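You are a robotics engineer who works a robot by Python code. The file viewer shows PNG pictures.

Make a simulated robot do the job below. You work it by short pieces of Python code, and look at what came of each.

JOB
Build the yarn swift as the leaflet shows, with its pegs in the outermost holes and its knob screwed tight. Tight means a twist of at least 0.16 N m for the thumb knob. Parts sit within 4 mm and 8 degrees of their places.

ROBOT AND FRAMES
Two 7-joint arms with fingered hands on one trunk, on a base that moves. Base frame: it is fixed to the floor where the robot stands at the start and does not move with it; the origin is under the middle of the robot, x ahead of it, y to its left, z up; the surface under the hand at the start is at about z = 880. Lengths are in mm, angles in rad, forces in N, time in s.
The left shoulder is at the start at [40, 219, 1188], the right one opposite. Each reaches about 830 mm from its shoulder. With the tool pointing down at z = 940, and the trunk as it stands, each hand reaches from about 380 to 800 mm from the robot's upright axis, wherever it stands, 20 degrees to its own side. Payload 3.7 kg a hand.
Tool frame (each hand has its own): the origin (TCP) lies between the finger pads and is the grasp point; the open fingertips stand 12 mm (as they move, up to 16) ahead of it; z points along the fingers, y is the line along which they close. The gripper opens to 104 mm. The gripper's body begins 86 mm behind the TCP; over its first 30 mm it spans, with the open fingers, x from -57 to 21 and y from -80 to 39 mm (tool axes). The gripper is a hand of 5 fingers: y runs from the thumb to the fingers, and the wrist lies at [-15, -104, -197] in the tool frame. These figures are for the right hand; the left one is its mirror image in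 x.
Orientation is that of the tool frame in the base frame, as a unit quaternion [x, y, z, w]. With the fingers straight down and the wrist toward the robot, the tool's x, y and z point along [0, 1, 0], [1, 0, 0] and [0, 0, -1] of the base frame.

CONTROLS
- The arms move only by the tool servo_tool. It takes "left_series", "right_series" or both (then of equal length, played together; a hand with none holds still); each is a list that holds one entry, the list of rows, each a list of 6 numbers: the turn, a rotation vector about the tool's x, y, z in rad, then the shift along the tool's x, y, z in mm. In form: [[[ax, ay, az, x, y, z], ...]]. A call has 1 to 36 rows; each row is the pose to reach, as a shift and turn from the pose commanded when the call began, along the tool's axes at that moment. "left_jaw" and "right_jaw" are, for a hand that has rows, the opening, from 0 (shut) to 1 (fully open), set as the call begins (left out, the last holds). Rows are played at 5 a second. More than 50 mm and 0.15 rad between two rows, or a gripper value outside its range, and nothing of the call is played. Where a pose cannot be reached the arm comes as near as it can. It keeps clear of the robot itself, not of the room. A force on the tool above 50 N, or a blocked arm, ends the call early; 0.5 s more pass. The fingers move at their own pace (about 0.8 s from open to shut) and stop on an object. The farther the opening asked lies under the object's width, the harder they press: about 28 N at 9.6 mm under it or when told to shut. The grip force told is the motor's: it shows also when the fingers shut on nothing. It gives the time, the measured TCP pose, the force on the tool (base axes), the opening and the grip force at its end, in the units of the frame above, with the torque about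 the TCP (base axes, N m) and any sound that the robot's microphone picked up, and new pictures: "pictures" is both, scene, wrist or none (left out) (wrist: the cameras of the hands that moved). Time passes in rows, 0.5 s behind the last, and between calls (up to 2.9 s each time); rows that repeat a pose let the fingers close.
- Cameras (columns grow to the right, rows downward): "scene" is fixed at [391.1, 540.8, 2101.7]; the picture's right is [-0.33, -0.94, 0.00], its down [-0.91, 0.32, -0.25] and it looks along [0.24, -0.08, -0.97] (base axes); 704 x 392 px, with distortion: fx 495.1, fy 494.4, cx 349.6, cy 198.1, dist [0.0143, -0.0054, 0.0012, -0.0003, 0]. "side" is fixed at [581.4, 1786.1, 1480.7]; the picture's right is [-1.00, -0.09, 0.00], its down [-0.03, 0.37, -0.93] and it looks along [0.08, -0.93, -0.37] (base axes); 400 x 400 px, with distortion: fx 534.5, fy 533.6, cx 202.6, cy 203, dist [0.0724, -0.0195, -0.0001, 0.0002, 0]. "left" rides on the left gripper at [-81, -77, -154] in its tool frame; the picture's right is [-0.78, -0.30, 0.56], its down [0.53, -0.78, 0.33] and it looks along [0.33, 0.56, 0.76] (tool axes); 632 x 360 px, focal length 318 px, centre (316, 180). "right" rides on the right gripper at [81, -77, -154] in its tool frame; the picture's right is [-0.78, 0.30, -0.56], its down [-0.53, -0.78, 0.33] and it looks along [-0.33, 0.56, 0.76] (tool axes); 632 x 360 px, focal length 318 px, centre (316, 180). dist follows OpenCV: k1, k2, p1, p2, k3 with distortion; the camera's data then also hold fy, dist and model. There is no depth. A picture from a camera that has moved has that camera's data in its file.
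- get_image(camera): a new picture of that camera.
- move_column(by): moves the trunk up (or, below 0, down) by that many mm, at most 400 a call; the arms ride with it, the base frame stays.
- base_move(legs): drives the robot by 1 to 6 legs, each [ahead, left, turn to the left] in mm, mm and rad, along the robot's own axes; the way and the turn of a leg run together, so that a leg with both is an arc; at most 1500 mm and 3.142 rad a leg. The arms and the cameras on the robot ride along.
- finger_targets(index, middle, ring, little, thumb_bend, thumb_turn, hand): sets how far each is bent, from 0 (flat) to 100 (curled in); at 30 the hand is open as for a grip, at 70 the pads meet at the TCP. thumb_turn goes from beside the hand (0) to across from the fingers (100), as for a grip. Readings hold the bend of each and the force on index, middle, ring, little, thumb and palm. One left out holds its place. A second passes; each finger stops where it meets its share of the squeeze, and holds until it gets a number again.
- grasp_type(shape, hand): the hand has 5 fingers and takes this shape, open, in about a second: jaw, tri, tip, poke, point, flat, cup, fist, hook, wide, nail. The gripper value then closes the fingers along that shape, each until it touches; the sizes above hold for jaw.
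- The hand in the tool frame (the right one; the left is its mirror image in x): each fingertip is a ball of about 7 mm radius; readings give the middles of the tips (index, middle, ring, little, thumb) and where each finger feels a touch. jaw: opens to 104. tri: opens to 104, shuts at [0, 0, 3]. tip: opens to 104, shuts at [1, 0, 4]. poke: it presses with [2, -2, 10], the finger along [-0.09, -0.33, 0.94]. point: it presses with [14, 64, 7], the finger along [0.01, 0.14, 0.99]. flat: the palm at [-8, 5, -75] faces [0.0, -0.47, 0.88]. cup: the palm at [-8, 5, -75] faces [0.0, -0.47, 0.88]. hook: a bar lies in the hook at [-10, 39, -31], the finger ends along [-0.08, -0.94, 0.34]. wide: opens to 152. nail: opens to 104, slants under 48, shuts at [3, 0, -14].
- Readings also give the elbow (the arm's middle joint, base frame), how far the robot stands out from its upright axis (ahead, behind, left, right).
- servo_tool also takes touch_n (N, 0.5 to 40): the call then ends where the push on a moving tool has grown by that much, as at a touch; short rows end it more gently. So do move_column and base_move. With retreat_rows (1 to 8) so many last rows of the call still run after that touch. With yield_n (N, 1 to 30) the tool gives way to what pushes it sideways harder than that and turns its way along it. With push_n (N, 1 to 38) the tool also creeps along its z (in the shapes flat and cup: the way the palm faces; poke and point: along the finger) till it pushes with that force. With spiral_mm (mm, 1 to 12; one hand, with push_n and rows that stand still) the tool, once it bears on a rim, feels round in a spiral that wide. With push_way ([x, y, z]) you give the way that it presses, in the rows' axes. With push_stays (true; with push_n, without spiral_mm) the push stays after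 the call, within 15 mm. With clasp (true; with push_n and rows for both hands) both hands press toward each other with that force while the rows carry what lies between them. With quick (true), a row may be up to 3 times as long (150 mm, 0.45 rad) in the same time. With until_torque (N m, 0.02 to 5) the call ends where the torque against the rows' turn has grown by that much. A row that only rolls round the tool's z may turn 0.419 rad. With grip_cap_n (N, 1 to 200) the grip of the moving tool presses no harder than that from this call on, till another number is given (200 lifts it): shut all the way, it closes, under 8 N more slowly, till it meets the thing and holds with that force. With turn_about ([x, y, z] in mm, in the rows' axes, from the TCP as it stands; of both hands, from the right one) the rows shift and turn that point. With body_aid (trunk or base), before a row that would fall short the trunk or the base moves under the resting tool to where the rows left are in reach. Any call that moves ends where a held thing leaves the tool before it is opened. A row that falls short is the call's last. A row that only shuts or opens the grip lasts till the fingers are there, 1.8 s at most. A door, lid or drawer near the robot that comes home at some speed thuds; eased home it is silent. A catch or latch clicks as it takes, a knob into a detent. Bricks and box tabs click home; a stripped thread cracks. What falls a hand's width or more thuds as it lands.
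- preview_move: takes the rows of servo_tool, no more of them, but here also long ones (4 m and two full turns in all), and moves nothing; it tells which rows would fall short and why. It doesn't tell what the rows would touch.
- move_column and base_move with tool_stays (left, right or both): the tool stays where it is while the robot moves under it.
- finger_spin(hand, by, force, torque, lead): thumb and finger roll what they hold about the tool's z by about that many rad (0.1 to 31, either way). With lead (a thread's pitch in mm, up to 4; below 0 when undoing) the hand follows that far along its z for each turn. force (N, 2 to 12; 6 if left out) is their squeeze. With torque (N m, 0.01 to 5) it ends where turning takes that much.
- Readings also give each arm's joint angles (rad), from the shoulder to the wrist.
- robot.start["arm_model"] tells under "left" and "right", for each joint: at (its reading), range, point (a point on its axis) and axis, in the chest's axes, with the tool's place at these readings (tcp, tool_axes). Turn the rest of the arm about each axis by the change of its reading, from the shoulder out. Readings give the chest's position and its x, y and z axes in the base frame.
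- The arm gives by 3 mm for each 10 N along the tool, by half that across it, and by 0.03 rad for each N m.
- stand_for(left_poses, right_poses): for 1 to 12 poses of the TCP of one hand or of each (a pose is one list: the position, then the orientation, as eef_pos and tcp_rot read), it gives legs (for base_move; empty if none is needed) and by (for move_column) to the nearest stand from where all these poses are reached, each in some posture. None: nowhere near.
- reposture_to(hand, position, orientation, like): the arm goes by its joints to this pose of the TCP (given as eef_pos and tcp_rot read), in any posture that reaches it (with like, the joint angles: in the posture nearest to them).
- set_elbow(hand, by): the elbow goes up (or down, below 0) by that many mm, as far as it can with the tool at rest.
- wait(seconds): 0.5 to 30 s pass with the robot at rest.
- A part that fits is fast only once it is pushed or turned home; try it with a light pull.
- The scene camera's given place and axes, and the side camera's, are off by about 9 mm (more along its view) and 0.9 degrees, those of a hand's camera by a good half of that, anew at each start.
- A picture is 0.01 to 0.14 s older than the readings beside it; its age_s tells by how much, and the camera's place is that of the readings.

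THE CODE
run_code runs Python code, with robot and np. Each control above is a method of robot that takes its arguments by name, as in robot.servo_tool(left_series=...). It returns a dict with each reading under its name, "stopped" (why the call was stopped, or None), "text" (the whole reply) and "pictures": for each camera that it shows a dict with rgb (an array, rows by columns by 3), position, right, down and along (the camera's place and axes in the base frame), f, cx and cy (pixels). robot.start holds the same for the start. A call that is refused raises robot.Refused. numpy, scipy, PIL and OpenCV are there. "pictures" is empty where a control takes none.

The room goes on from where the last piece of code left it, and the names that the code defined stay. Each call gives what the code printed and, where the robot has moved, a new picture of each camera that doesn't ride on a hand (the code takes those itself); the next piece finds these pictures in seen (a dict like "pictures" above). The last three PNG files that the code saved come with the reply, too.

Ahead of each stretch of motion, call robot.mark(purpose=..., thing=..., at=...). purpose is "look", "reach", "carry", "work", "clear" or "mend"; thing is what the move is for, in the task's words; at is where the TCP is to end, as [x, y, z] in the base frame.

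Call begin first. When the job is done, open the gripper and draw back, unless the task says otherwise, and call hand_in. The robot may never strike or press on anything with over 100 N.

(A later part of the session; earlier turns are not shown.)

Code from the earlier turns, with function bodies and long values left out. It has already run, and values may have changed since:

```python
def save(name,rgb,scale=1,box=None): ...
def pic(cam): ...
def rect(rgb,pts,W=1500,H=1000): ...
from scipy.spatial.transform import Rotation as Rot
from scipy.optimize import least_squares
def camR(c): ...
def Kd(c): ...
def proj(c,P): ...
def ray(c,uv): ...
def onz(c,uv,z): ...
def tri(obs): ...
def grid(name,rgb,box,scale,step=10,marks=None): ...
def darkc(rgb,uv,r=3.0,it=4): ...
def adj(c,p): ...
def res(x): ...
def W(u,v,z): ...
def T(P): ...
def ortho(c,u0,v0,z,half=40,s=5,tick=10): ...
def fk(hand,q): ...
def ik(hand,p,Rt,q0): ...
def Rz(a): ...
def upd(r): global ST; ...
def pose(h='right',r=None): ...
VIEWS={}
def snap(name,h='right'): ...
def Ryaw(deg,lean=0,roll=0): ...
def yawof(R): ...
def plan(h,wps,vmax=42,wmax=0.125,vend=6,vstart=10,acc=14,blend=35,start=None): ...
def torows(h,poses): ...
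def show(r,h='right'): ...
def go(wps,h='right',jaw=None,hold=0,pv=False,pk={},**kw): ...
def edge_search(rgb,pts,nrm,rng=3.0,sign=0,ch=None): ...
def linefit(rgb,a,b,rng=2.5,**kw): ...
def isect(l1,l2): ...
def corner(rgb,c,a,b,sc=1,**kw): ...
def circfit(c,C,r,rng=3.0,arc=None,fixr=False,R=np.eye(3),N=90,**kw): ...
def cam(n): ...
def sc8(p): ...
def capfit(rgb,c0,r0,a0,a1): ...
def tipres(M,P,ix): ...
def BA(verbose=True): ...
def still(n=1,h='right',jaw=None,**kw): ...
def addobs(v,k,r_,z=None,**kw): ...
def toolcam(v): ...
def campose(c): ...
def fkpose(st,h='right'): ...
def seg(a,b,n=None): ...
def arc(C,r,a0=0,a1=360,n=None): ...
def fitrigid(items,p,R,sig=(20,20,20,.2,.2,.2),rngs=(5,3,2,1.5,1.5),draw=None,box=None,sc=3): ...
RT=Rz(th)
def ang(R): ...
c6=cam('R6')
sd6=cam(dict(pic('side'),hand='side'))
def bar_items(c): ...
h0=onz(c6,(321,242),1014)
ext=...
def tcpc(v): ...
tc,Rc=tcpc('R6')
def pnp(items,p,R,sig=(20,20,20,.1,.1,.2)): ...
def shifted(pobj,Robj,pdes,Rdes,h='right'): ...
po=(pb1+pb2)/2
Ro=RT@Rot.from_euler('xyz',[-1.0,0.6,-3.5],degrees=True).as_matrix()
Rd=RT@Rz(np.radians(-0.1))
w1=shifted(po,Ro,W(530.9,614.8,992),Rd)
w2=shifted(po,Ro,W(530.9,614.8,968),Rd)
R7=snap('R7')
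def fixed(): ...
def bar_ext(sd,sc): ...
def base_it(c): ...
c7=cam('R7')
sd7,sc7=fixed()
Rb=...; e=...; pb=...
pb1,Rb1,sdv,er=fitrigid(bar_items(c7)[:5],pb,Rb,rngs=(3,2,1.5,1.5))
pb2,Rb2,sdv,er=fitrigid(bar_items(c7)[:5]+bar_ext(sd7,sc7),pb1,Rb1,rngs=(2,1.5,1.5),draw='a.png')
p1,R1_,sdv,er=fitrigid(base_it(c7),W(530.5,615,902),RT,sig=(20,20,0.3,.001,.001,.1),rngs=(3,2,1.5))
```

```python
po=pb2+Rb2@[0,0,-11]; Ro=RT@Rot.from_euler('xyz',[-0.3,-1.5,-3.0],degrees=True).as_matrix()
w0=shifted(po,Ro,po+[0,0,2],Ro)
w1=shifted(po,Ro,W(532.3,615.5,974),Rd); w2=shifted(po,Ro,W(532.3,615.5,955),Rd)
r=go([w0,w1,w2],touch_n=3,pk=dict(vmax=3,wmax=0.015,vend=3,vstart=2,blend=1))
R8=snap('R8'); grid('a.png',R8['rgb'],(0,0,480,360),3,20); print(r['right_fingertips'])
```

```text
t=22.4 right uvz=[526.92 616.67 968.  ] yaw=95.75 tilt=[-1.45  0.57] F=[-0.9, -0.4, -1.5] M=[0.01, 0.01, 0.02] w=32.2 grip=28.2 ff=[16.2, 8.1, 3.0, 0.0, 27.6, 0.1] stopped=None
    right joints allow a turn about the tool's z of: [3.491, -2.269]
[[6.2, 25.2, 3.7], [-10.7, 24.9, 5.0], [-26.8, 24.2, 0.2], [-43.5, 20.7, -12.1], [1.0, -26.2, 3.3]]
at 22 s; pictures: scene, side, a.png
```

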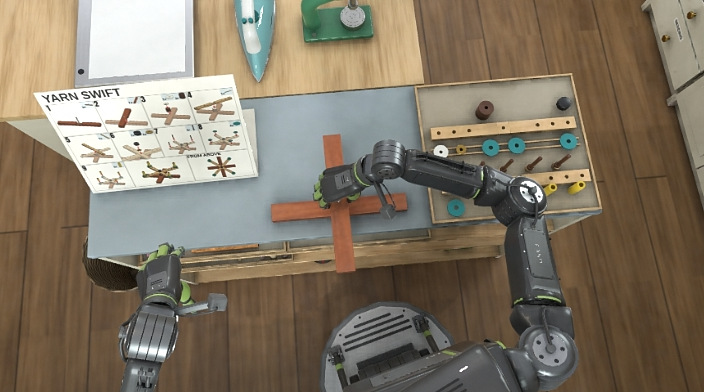

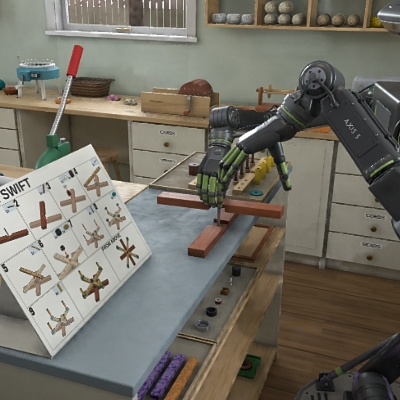

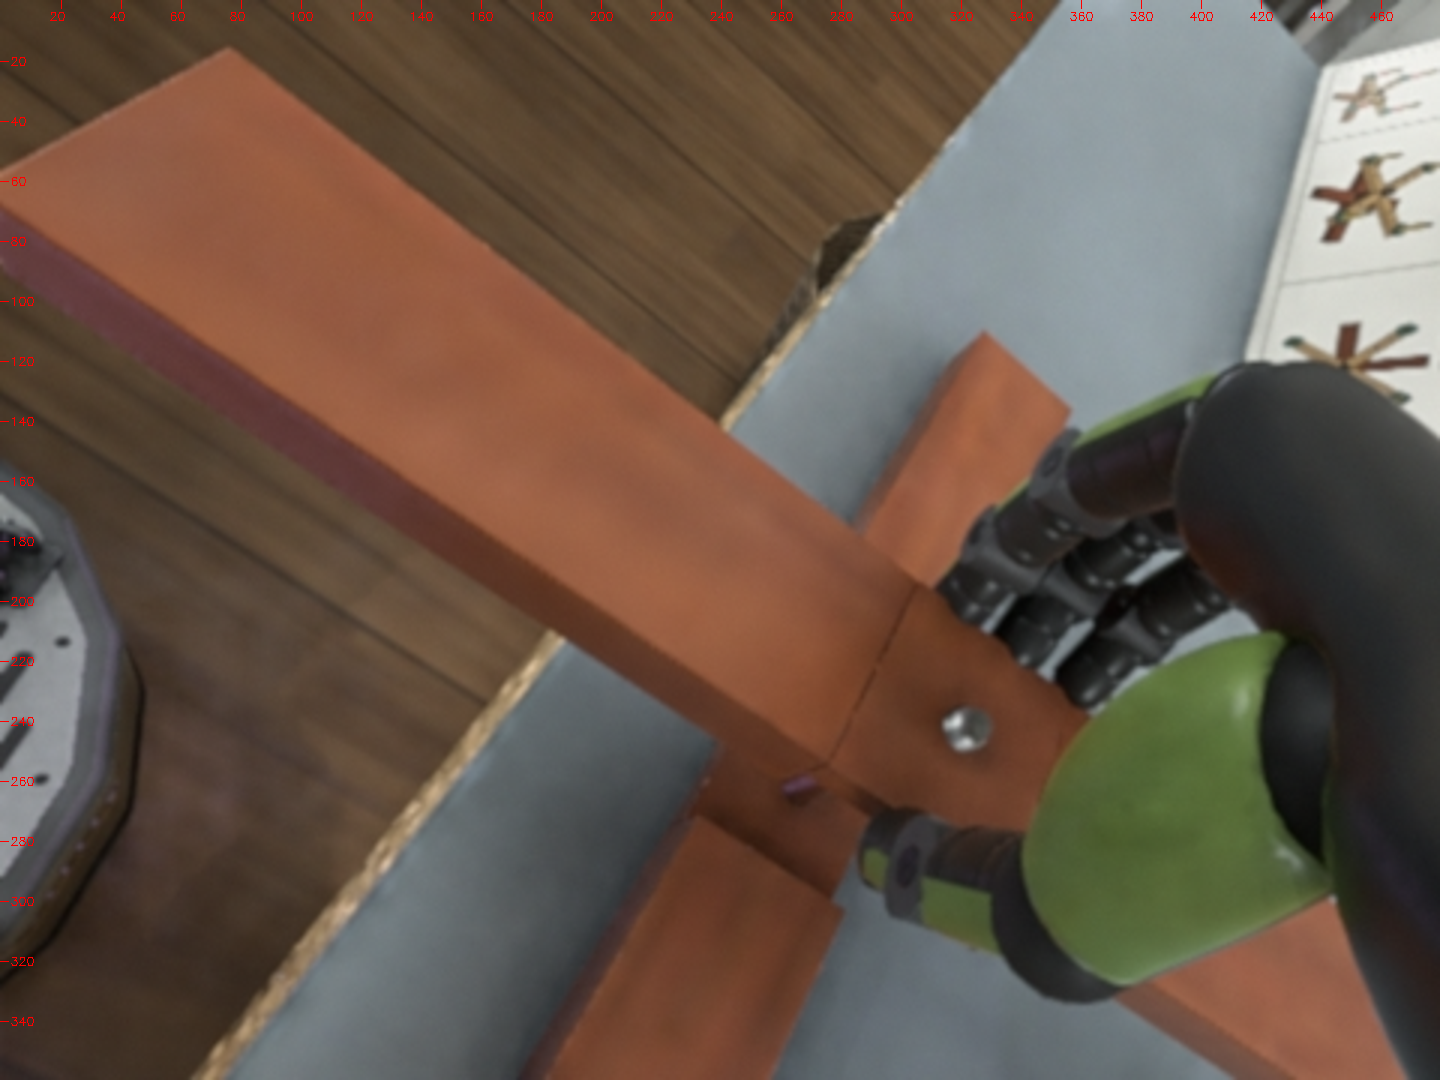

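```python
c8=cam('R8'); sd8,sc8_=fixed()
pb,Rb,e=pnp([(c8,(0,0,0),(320.5,242.5)),(c8,(-170,22,0),(76,15)),(c8,(-170,-22,0),(-7,61)),(c8,(-22.4,22,0),(305.5,194)),(c8,(-22.4,-22,0),(275,254))],W(532,615,966),RT)
its=bar_items(c8); its=[its[0],its[1],its[3],(c8,seg((-22.4,-18,0),(-22.4,18,0)),dict(ch=(1,1,1)))][:3]+[(c8,seg((-120,-22,-21),(-30,-22,-21)))]
pb2,Rb2,sdv,er=fitrigid(its+bar_ext(sd8,sc8_),pb,Rb,sig=(.5,2,2,.1,.1,.1),rngs=(3,2,1.5,1.5),draw='a.png'); print(T(pb2),ang(Rb2),sdv,er)
p1,R1_,sdv,er=fitrigid(base_it(c8),W(531.5,615,902),RT,sig=(20,20,0.3,.001,.001,.1),rngs=(3,2,1.5)); print('base',T(p1),ang(R1_),sdv,er)
```

```text
[532.34 616.44 966.35] [0.4  0.81 1.03] [0.1  0.06 0.1  0.14 0.06 0.03] [0.22, 0.01, -0.0, -0.1, 0.15, 0.17, -0.07, -0.05, -0.01, -0.18]
base [532.51 615.63 901.54] [-0.01  0.02 -0.23] [0.1  0.1  0.21 0.05 0.06 0.04] [-0.48, 0.17, 0.0, 0.03, -0.78, 0.12]
at 22 s; pictures: a.png
```

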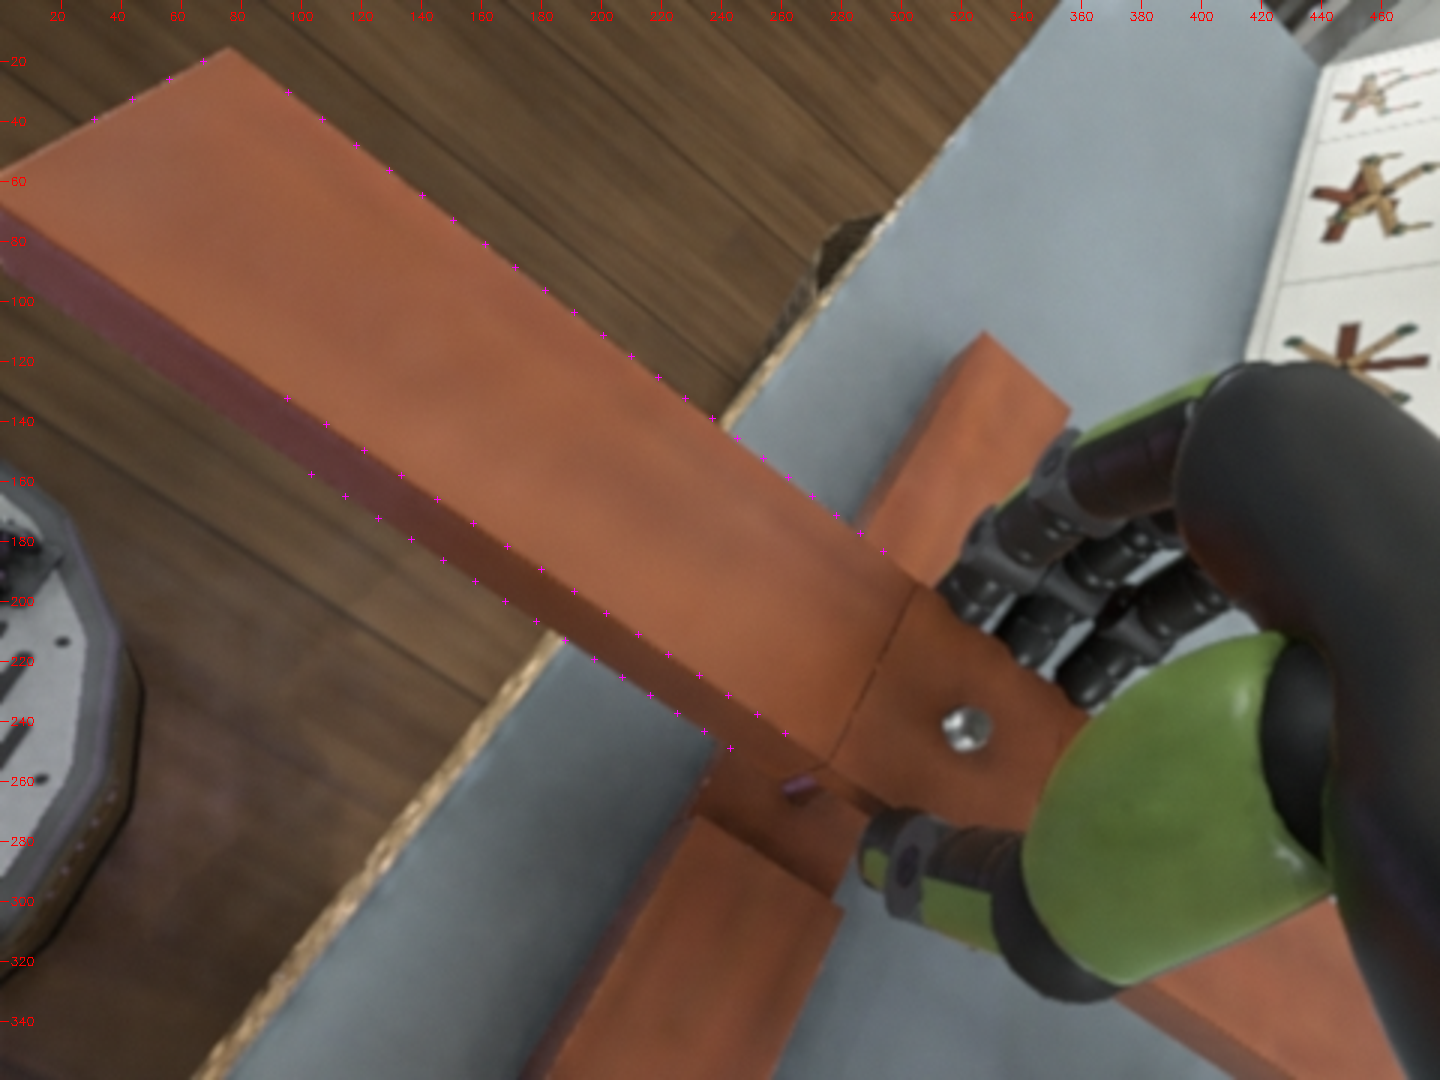

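```python
Ro=RT@Rot.from_euler('xyz',[0.3,0.6,1.0],degrees=True).as_matrix(); Rd=RT@Rz(np.radians(-0.2))
t=T(pb2)
w1=shifted(pb2,Ro,W(t[0]-0.3,t[1]-0.2,945),Rd); w2=shifted(pb2,Ro,W(t[0]-0.3,t[1]-0.2,904),Rd)
robot.mark(purpose='carry',thing='cross bar of the base',at=w2[0].tolist())
r=go([w1,w2],touch_n=4,pk=dict(vmax=5,wmax=0.015,vend=3,vstart=4,blend=1))
R9=snap('R9'); grid('a.png',R9['rgb'],(0,0,480,360),3,20); print(r['right_fingertips'])
grid('b.png',pic('side')['rgb'],(150,170,290,270),9,10)
```

```text
t=25.6 right uvz=[526.95 616.99 914.9 ] yaw=94.85 tilt=[-1.06 -0.26] F=[0.5, 0.0, -2.0] M=[0.0, -0.01, 0.04] w=32.2 grip=27.2 ff=[15.5, 8.5, 3.7, 0.0, 28.1, 0.1] stopped=stopped in row 13 (right hand): the force on the tool changed by as much as was asked; the commanded pose now lies on the row's line, as far along as the tool got
    right joints allow a turn about the tool's z of: [3.491, -2.269] | stopped in row 13 (right hand): the force on the tool changed by as much as was asked; the commanded pose now lies on the row's line, as far along as the tool got
[[6.2, 25.2, 3.7], [-10.7, 24.9, 5.0], [-27.3, 25.0, 0.7], [-43.5, 20.7, -12.1], [0.5, -27.3, 3.4]]
at 26 s; pictures: scene, side, a.png, b.png
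```

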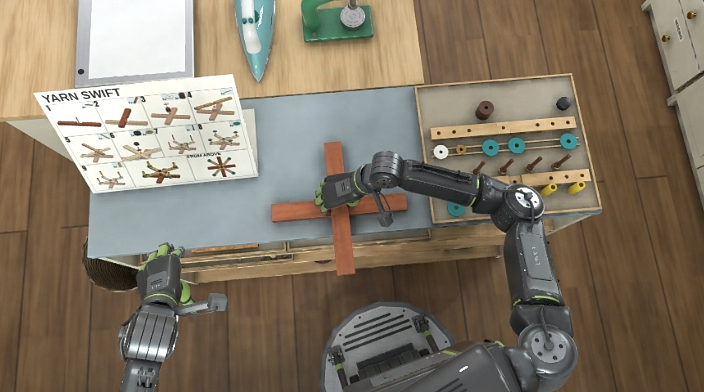

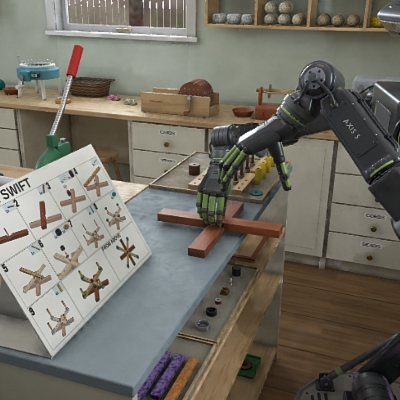

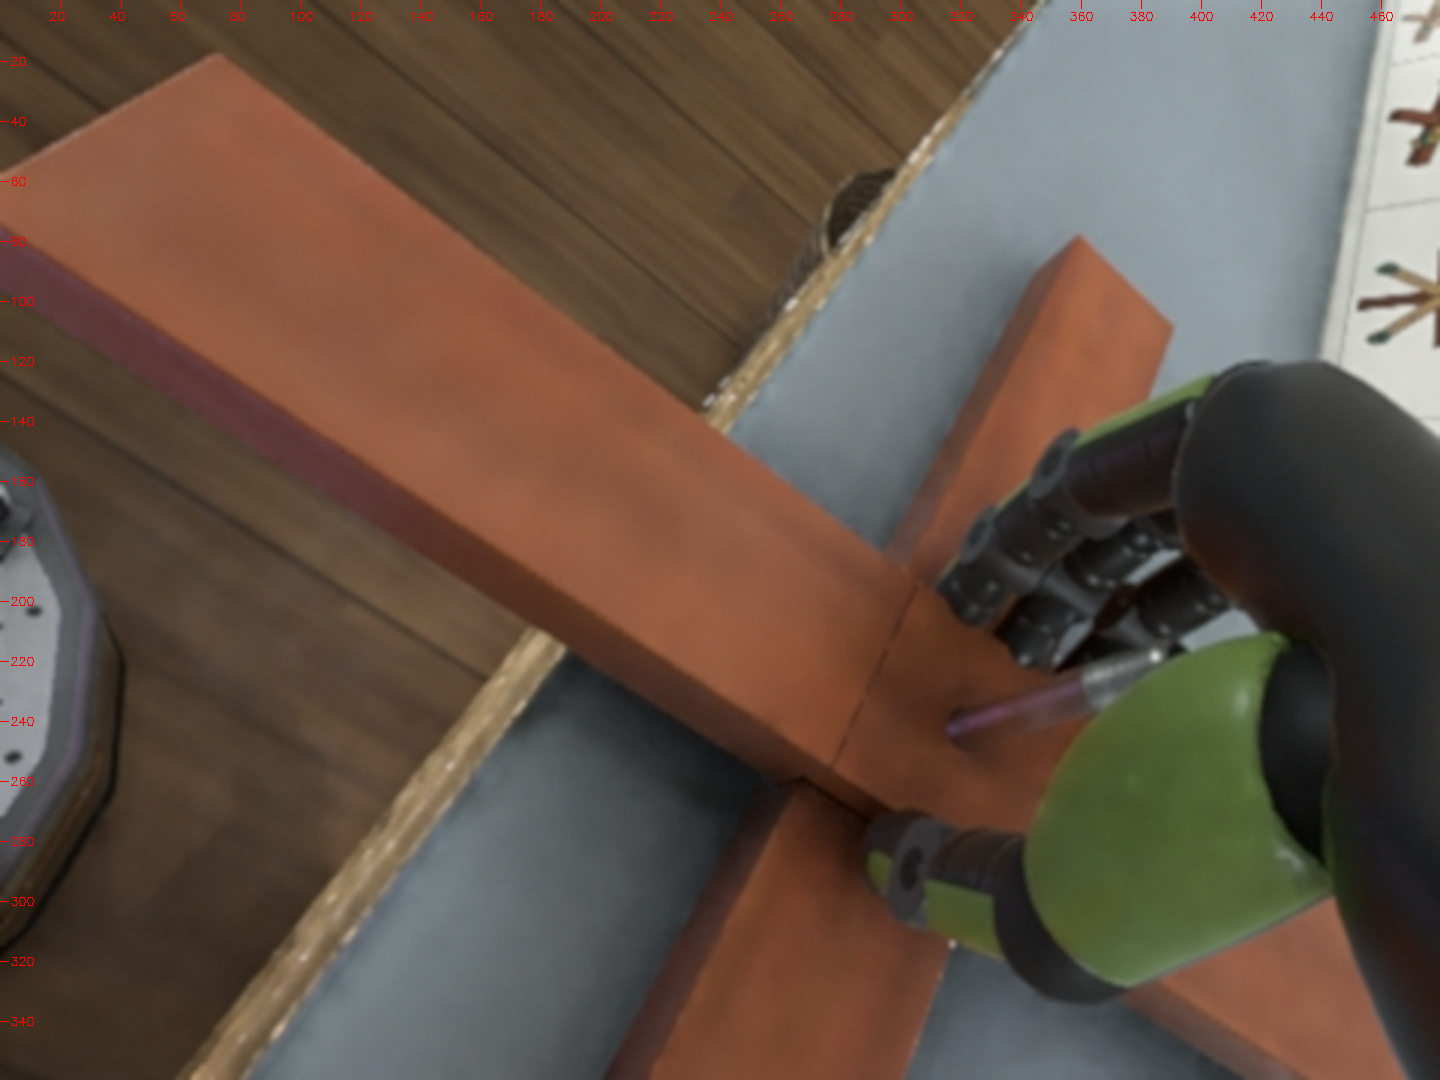

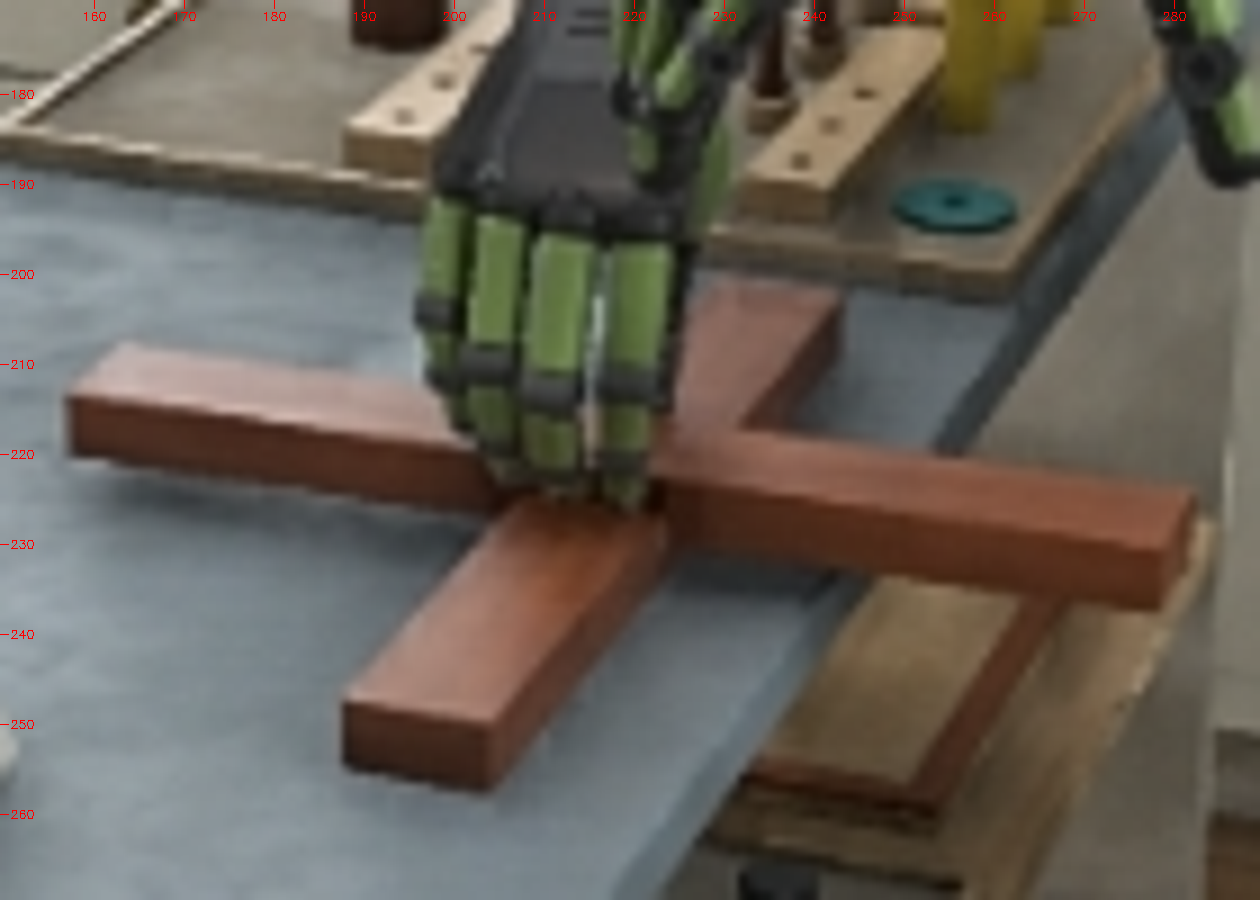

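```python
p,R=pose()
robot.mark(purpose='clear',thing='cross bar of the base',at=(p+[0,0,2]).tolist())
r=go([(p+[0,0,1.5],None)],jaw=0.5,hold=2)
R10=snap('R10'); grid('a.png',R10['rgb'],(0,0,480,360),3,20); print(r['right_fingertips'])
grid('b.png',pic('side')['rgb'],(150,170,290,270),9,10)
```

```text
t=26.6 right uvz=[526.03 615.31 915.4 ] yaw=94.72 tilt=[-1.06 -0.26] F=[0.3, 0.0, -0.6] M=[-0.01, 0.0, 0.01] w=52.5 grip=0.0 ff=[0.0, 0.1, 0.1, 0.0, 0.1, 0.0] stopped=None
    right joints allow a turn about the tool's z of: [3.491, -2.269]
[[5.8, 34.4, 4.1], [-10.9, 33.7, 3.9], [-27.6, 34.0, 0.1], [-43.2, 36.7, -12.8], [-0.1, -36.0, 2.6]]
at 27 s; pictures: scene, side, a.png, b.png
```

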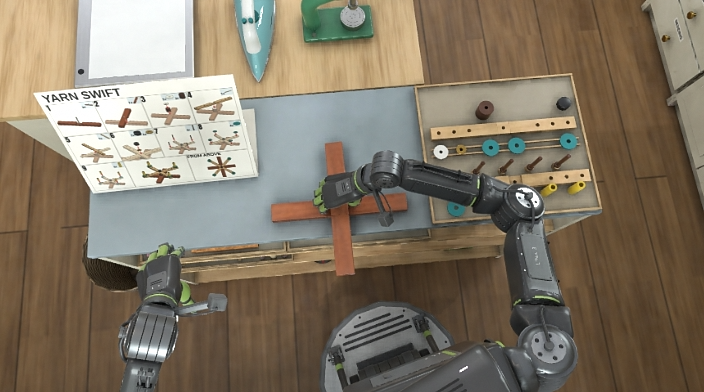

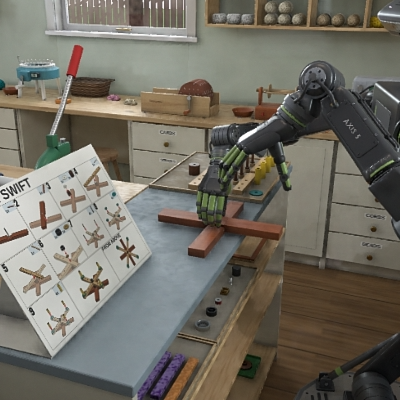

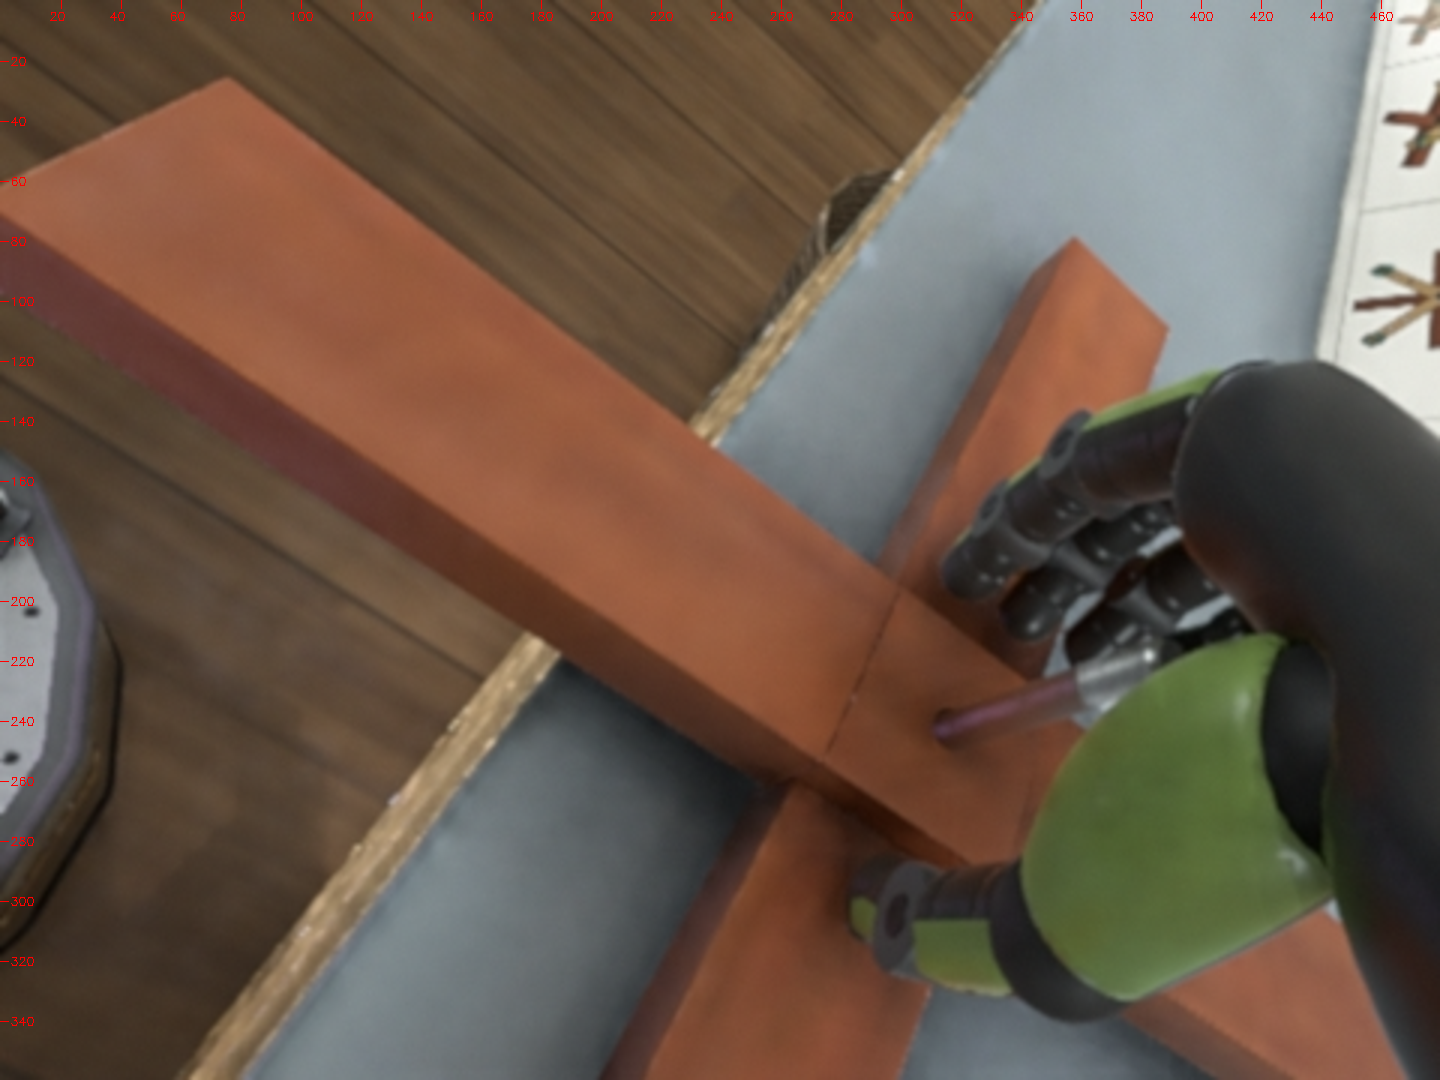

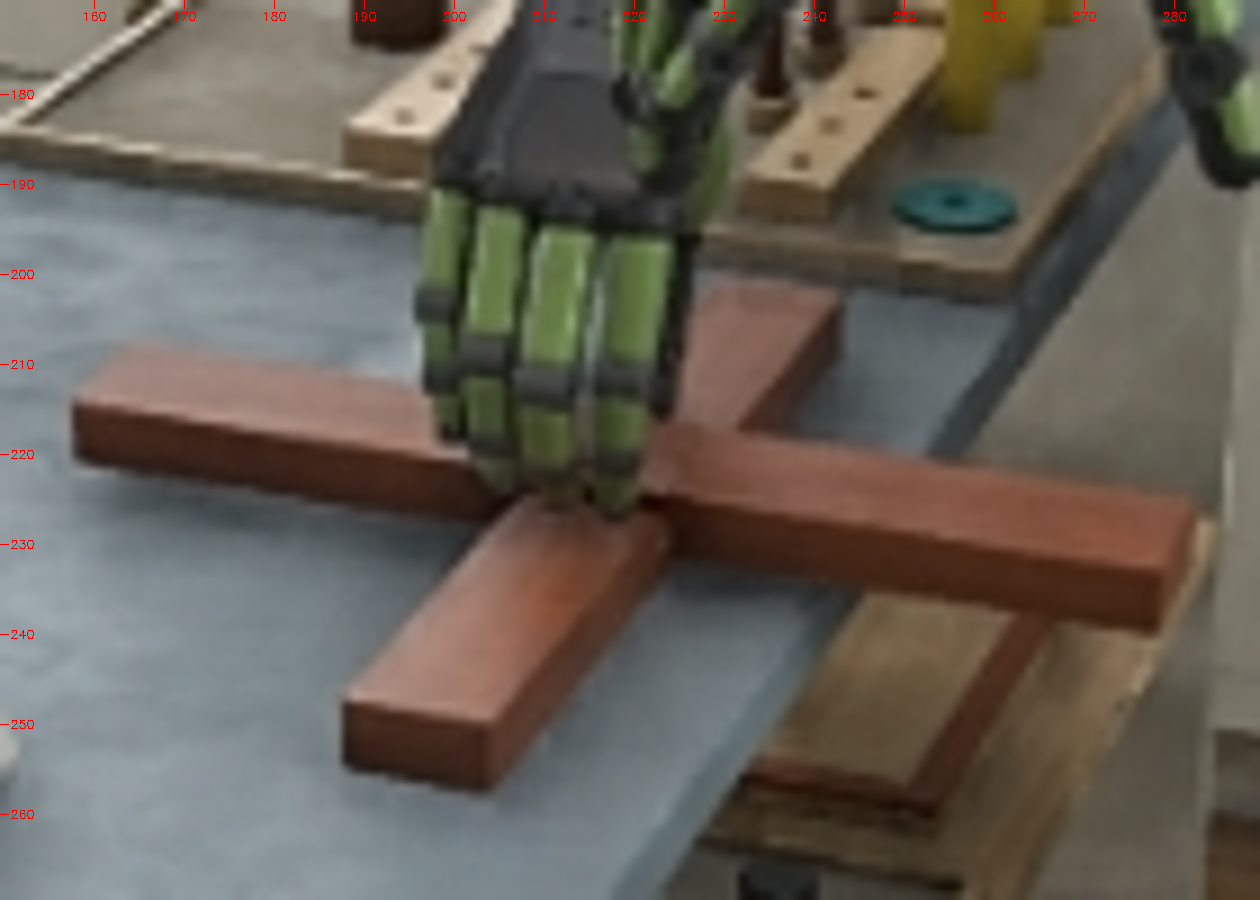

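```python
c10=cam('R10'); sd,sc=fixed()
def base_it2(c):
    return [(c,seg((22,-75,0),(22,-55,0))),(c,seg((-22,-75,0),(-22,-28,0))),(c,seg((-19,170,0),(19,170,0))),(c,seg((22,135,0),(22,165,0))),(c,seg((-22,60,0),(-22,165,0))),(c,seg((-22,-75,-21),(-22,-35,-21)))]
p1,R1_,sdv,er=fitrigid(base_it2(c10),W(531.5,615,902),RT,sig=(20,20,0.3,.001,.001,.1),rngs=(3,2,1.5),draw='b.png'); print('base',T(p1),ang(R1_),sdv,er)
pb,Rb,e=pnp([(c10,(0,0,0),(315.5,242)),(c10,(-170,22,0),(75,25)),(c10,(-170,-22,0),(-8,66)),(c10,(-22.4,22,0),(299.5,195.5)),(c10,(-22.4,-22,0),(273.5,253.5))],W(532,615,912),RT)
print(T(pb),ang(Rb),e)
its=bar_items(c10); its=[its[0],its[1],its[3],(c10,seg((-120,-22,-21),(-40,-22,-21))),(c10,seg((-20,22,0),(15,22,0))),(c10,seg((-20,-22,0),(15,-22,0)))]
pb2,Rb2,sdv,er=fitrigid(its+bar_ext(sd,sc),pb,Rb,sig=(.5,2,2,.1,.1,.1),rngs=(3,2,1.5,1.5),draw='a.png'); print(T(pb2),ang(Rb2),sdv,er)
grid('c.png',R10['rgb'],(230,170,400,330),8,10)
```

```text
base [531.88 616.31 901.68] [-0.03  0.01 -0.2 ] [0.21 0.49 0.27 0.06 0.06 0.04] [-0.12, -0.03, -0.01, -0.64, 0.12, 0.02]
[531.7  616.95 909.18] [-5.    0.72  0.57] [-0.1   0.13  0.43 -0.05 -0.3   0.16 -0.04 -0.3   0.05 -0.01]
[530.93 616.01 910.82] [-5.29 -0.12  0.02] [0.1  0.07 0.1  0.12 0.06 0.03] [0.02, -0.01, -0.06, -0.03, -0.47, 0.17, 0.17, 0.2, -0.19, -0.09, -0.26, 0.06]
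at 27 s; pictures: b.png, a.png, c.png
```

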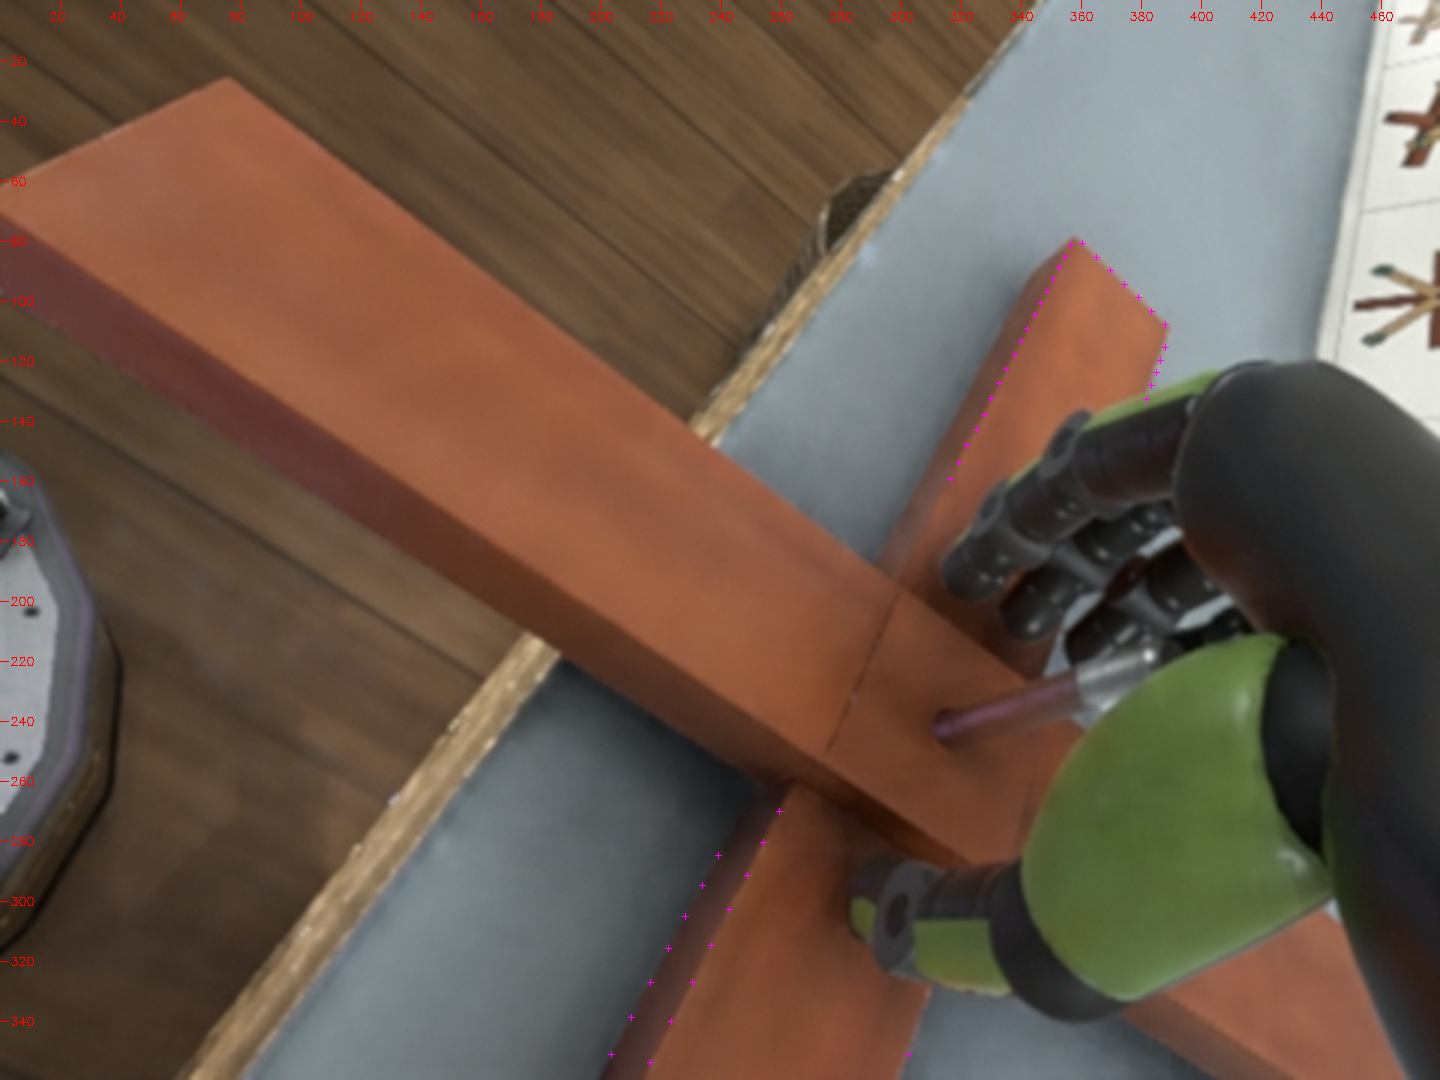

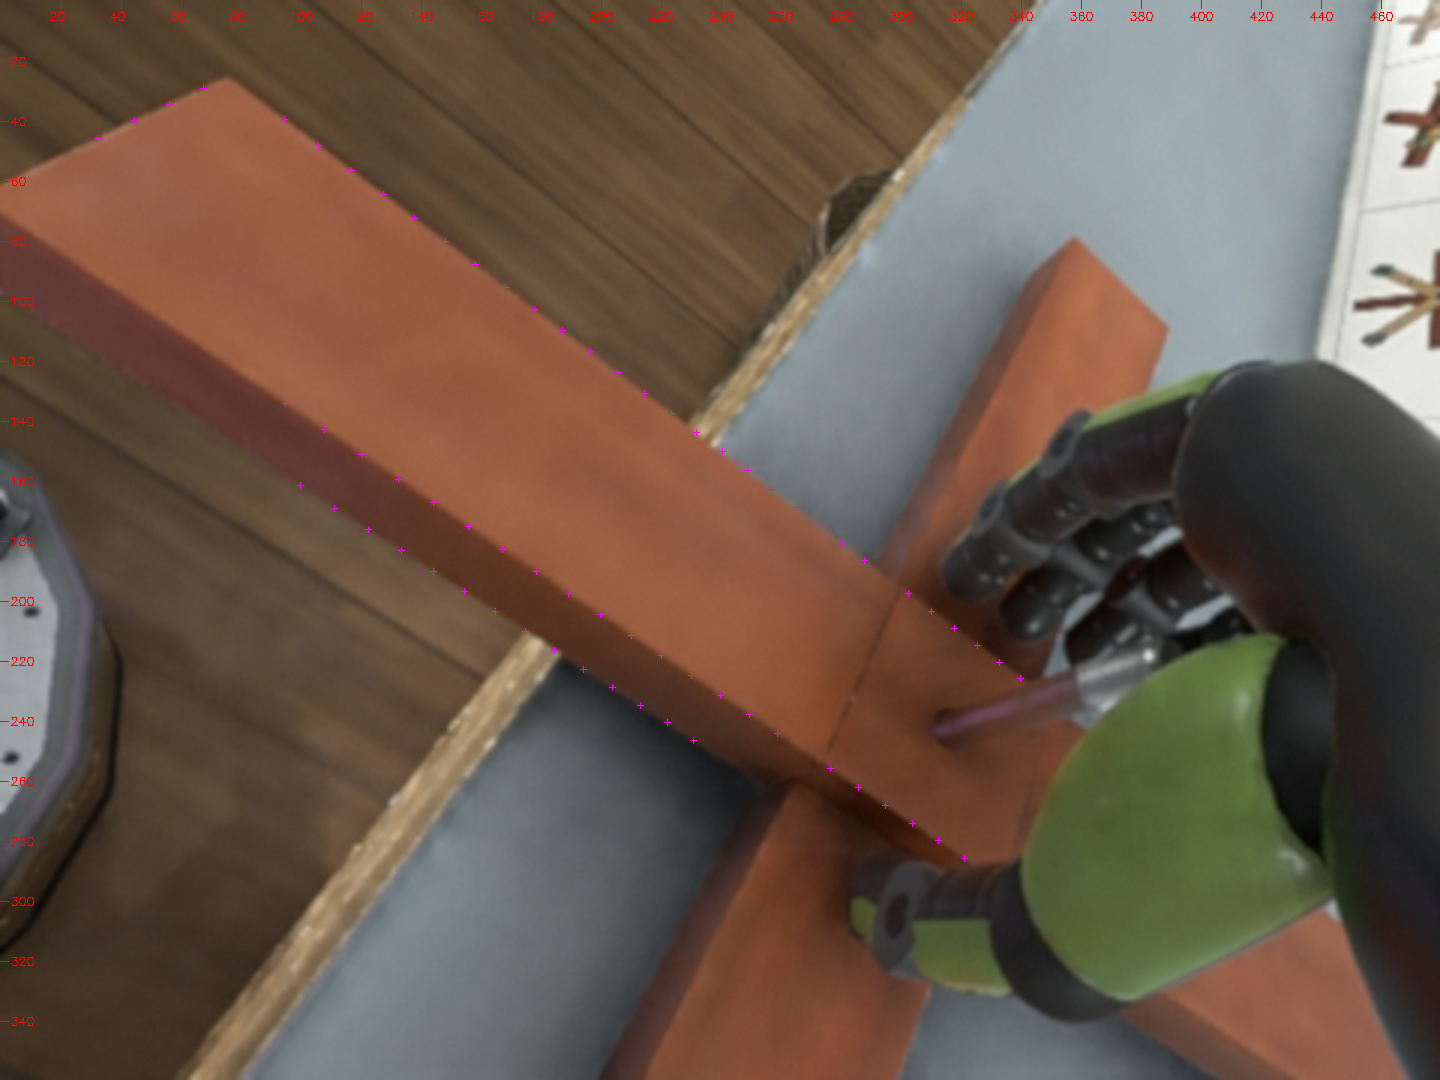

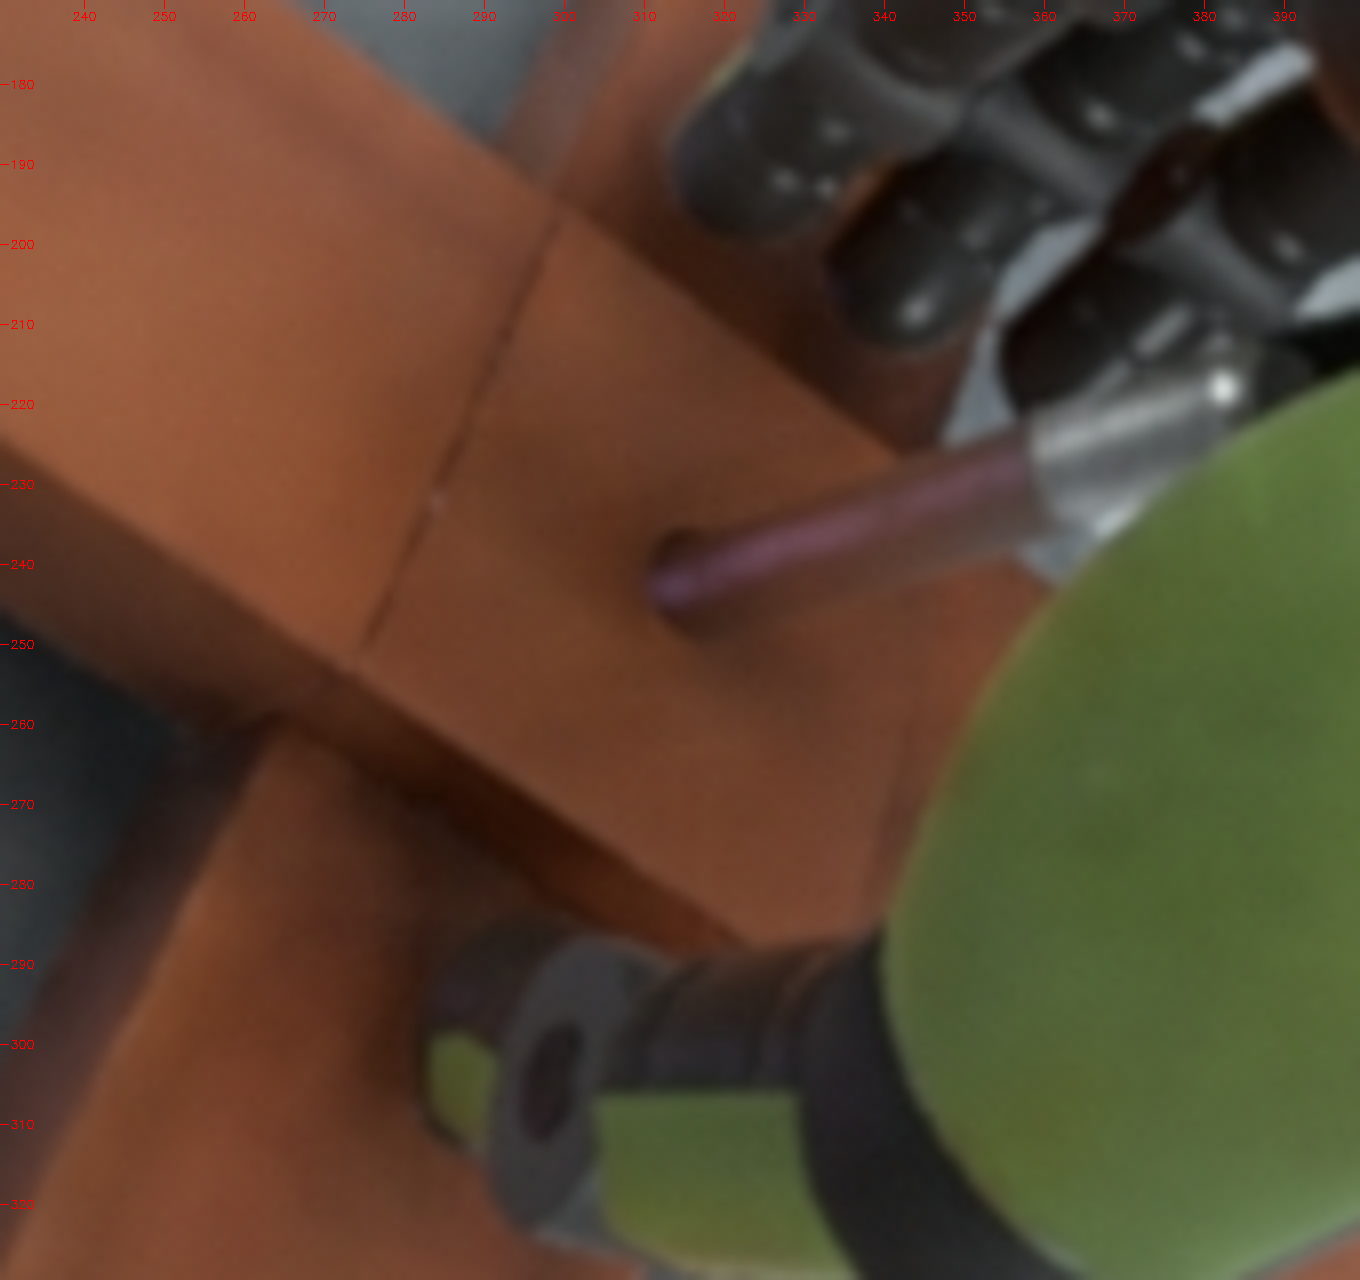

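```python
tc,Rc=tcpc('R10'); t=T(tc); print(t)
def rel(h,view,p_cam,R=None):
    # a goal given in the frame of a hand picture -> goal for the TCP reading
    tcv,Rv=tcpc(view); return p_cam+(VIEWS[view]['tcp']-tcv)
goal=rel('right','R10',W(571,617,905.5))
robot.mark(purpose='mend',thing='cross bar of the base',at=goal.tolist())
r=go([(goal+[0,0,13],Ryaw(91.5)),(goal,None)],jaw=0.58,touch_n=4,pk=dict(vmax=12,wmax=0.04,vend=4,vstart=6,blend=6))
r=still(1,jaw=0,grip_cap_n=18)
R11=snap('R11'); grid('a.png',R11['rgb'],(0,0,480,360),3,20); print(r['right_fingertips'])
```

```text
[527.1  616.85 916.73]
t=29.2 right uvz=[570.95 614.75 905.2 ] yaw=91.62 tilt=[-0.19  0.37] F=[-0.8, -0.4, 0.5] M=[-0.03, 0.04, 0.0] w=59.6 grip=0.0 ff=[0.0, 0.0, 0.0, 0.0, 0.1, 0.0] stopped=None
    right joints allow a turn about the tool's z of: [3.142, -1.047]
t=30.5 right uvz=[571.   614.56 905.3 ] yaw=91.62 tilt=[-0.2   0.25] F=[0.1, 0.0, 0.1] M=[0.0, 0.01, 0.04] w=38.6 grip=18.0 ff=[6.4, 2.5, 1.8, 0.0, 11.3, 0.0] stopped=None
    right joints allow a turn about the tool's z of: [3.142, -1.047]
[[6.4, 25.7, 4.0], [-11.0, 25.8, 4.4], [-28.1, 25.4, 1.0], [-42.7, 23.9, -11.6], [0.3, -27.2, 2.6]]
at 31 s; pictures: scene, side, a.png
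```

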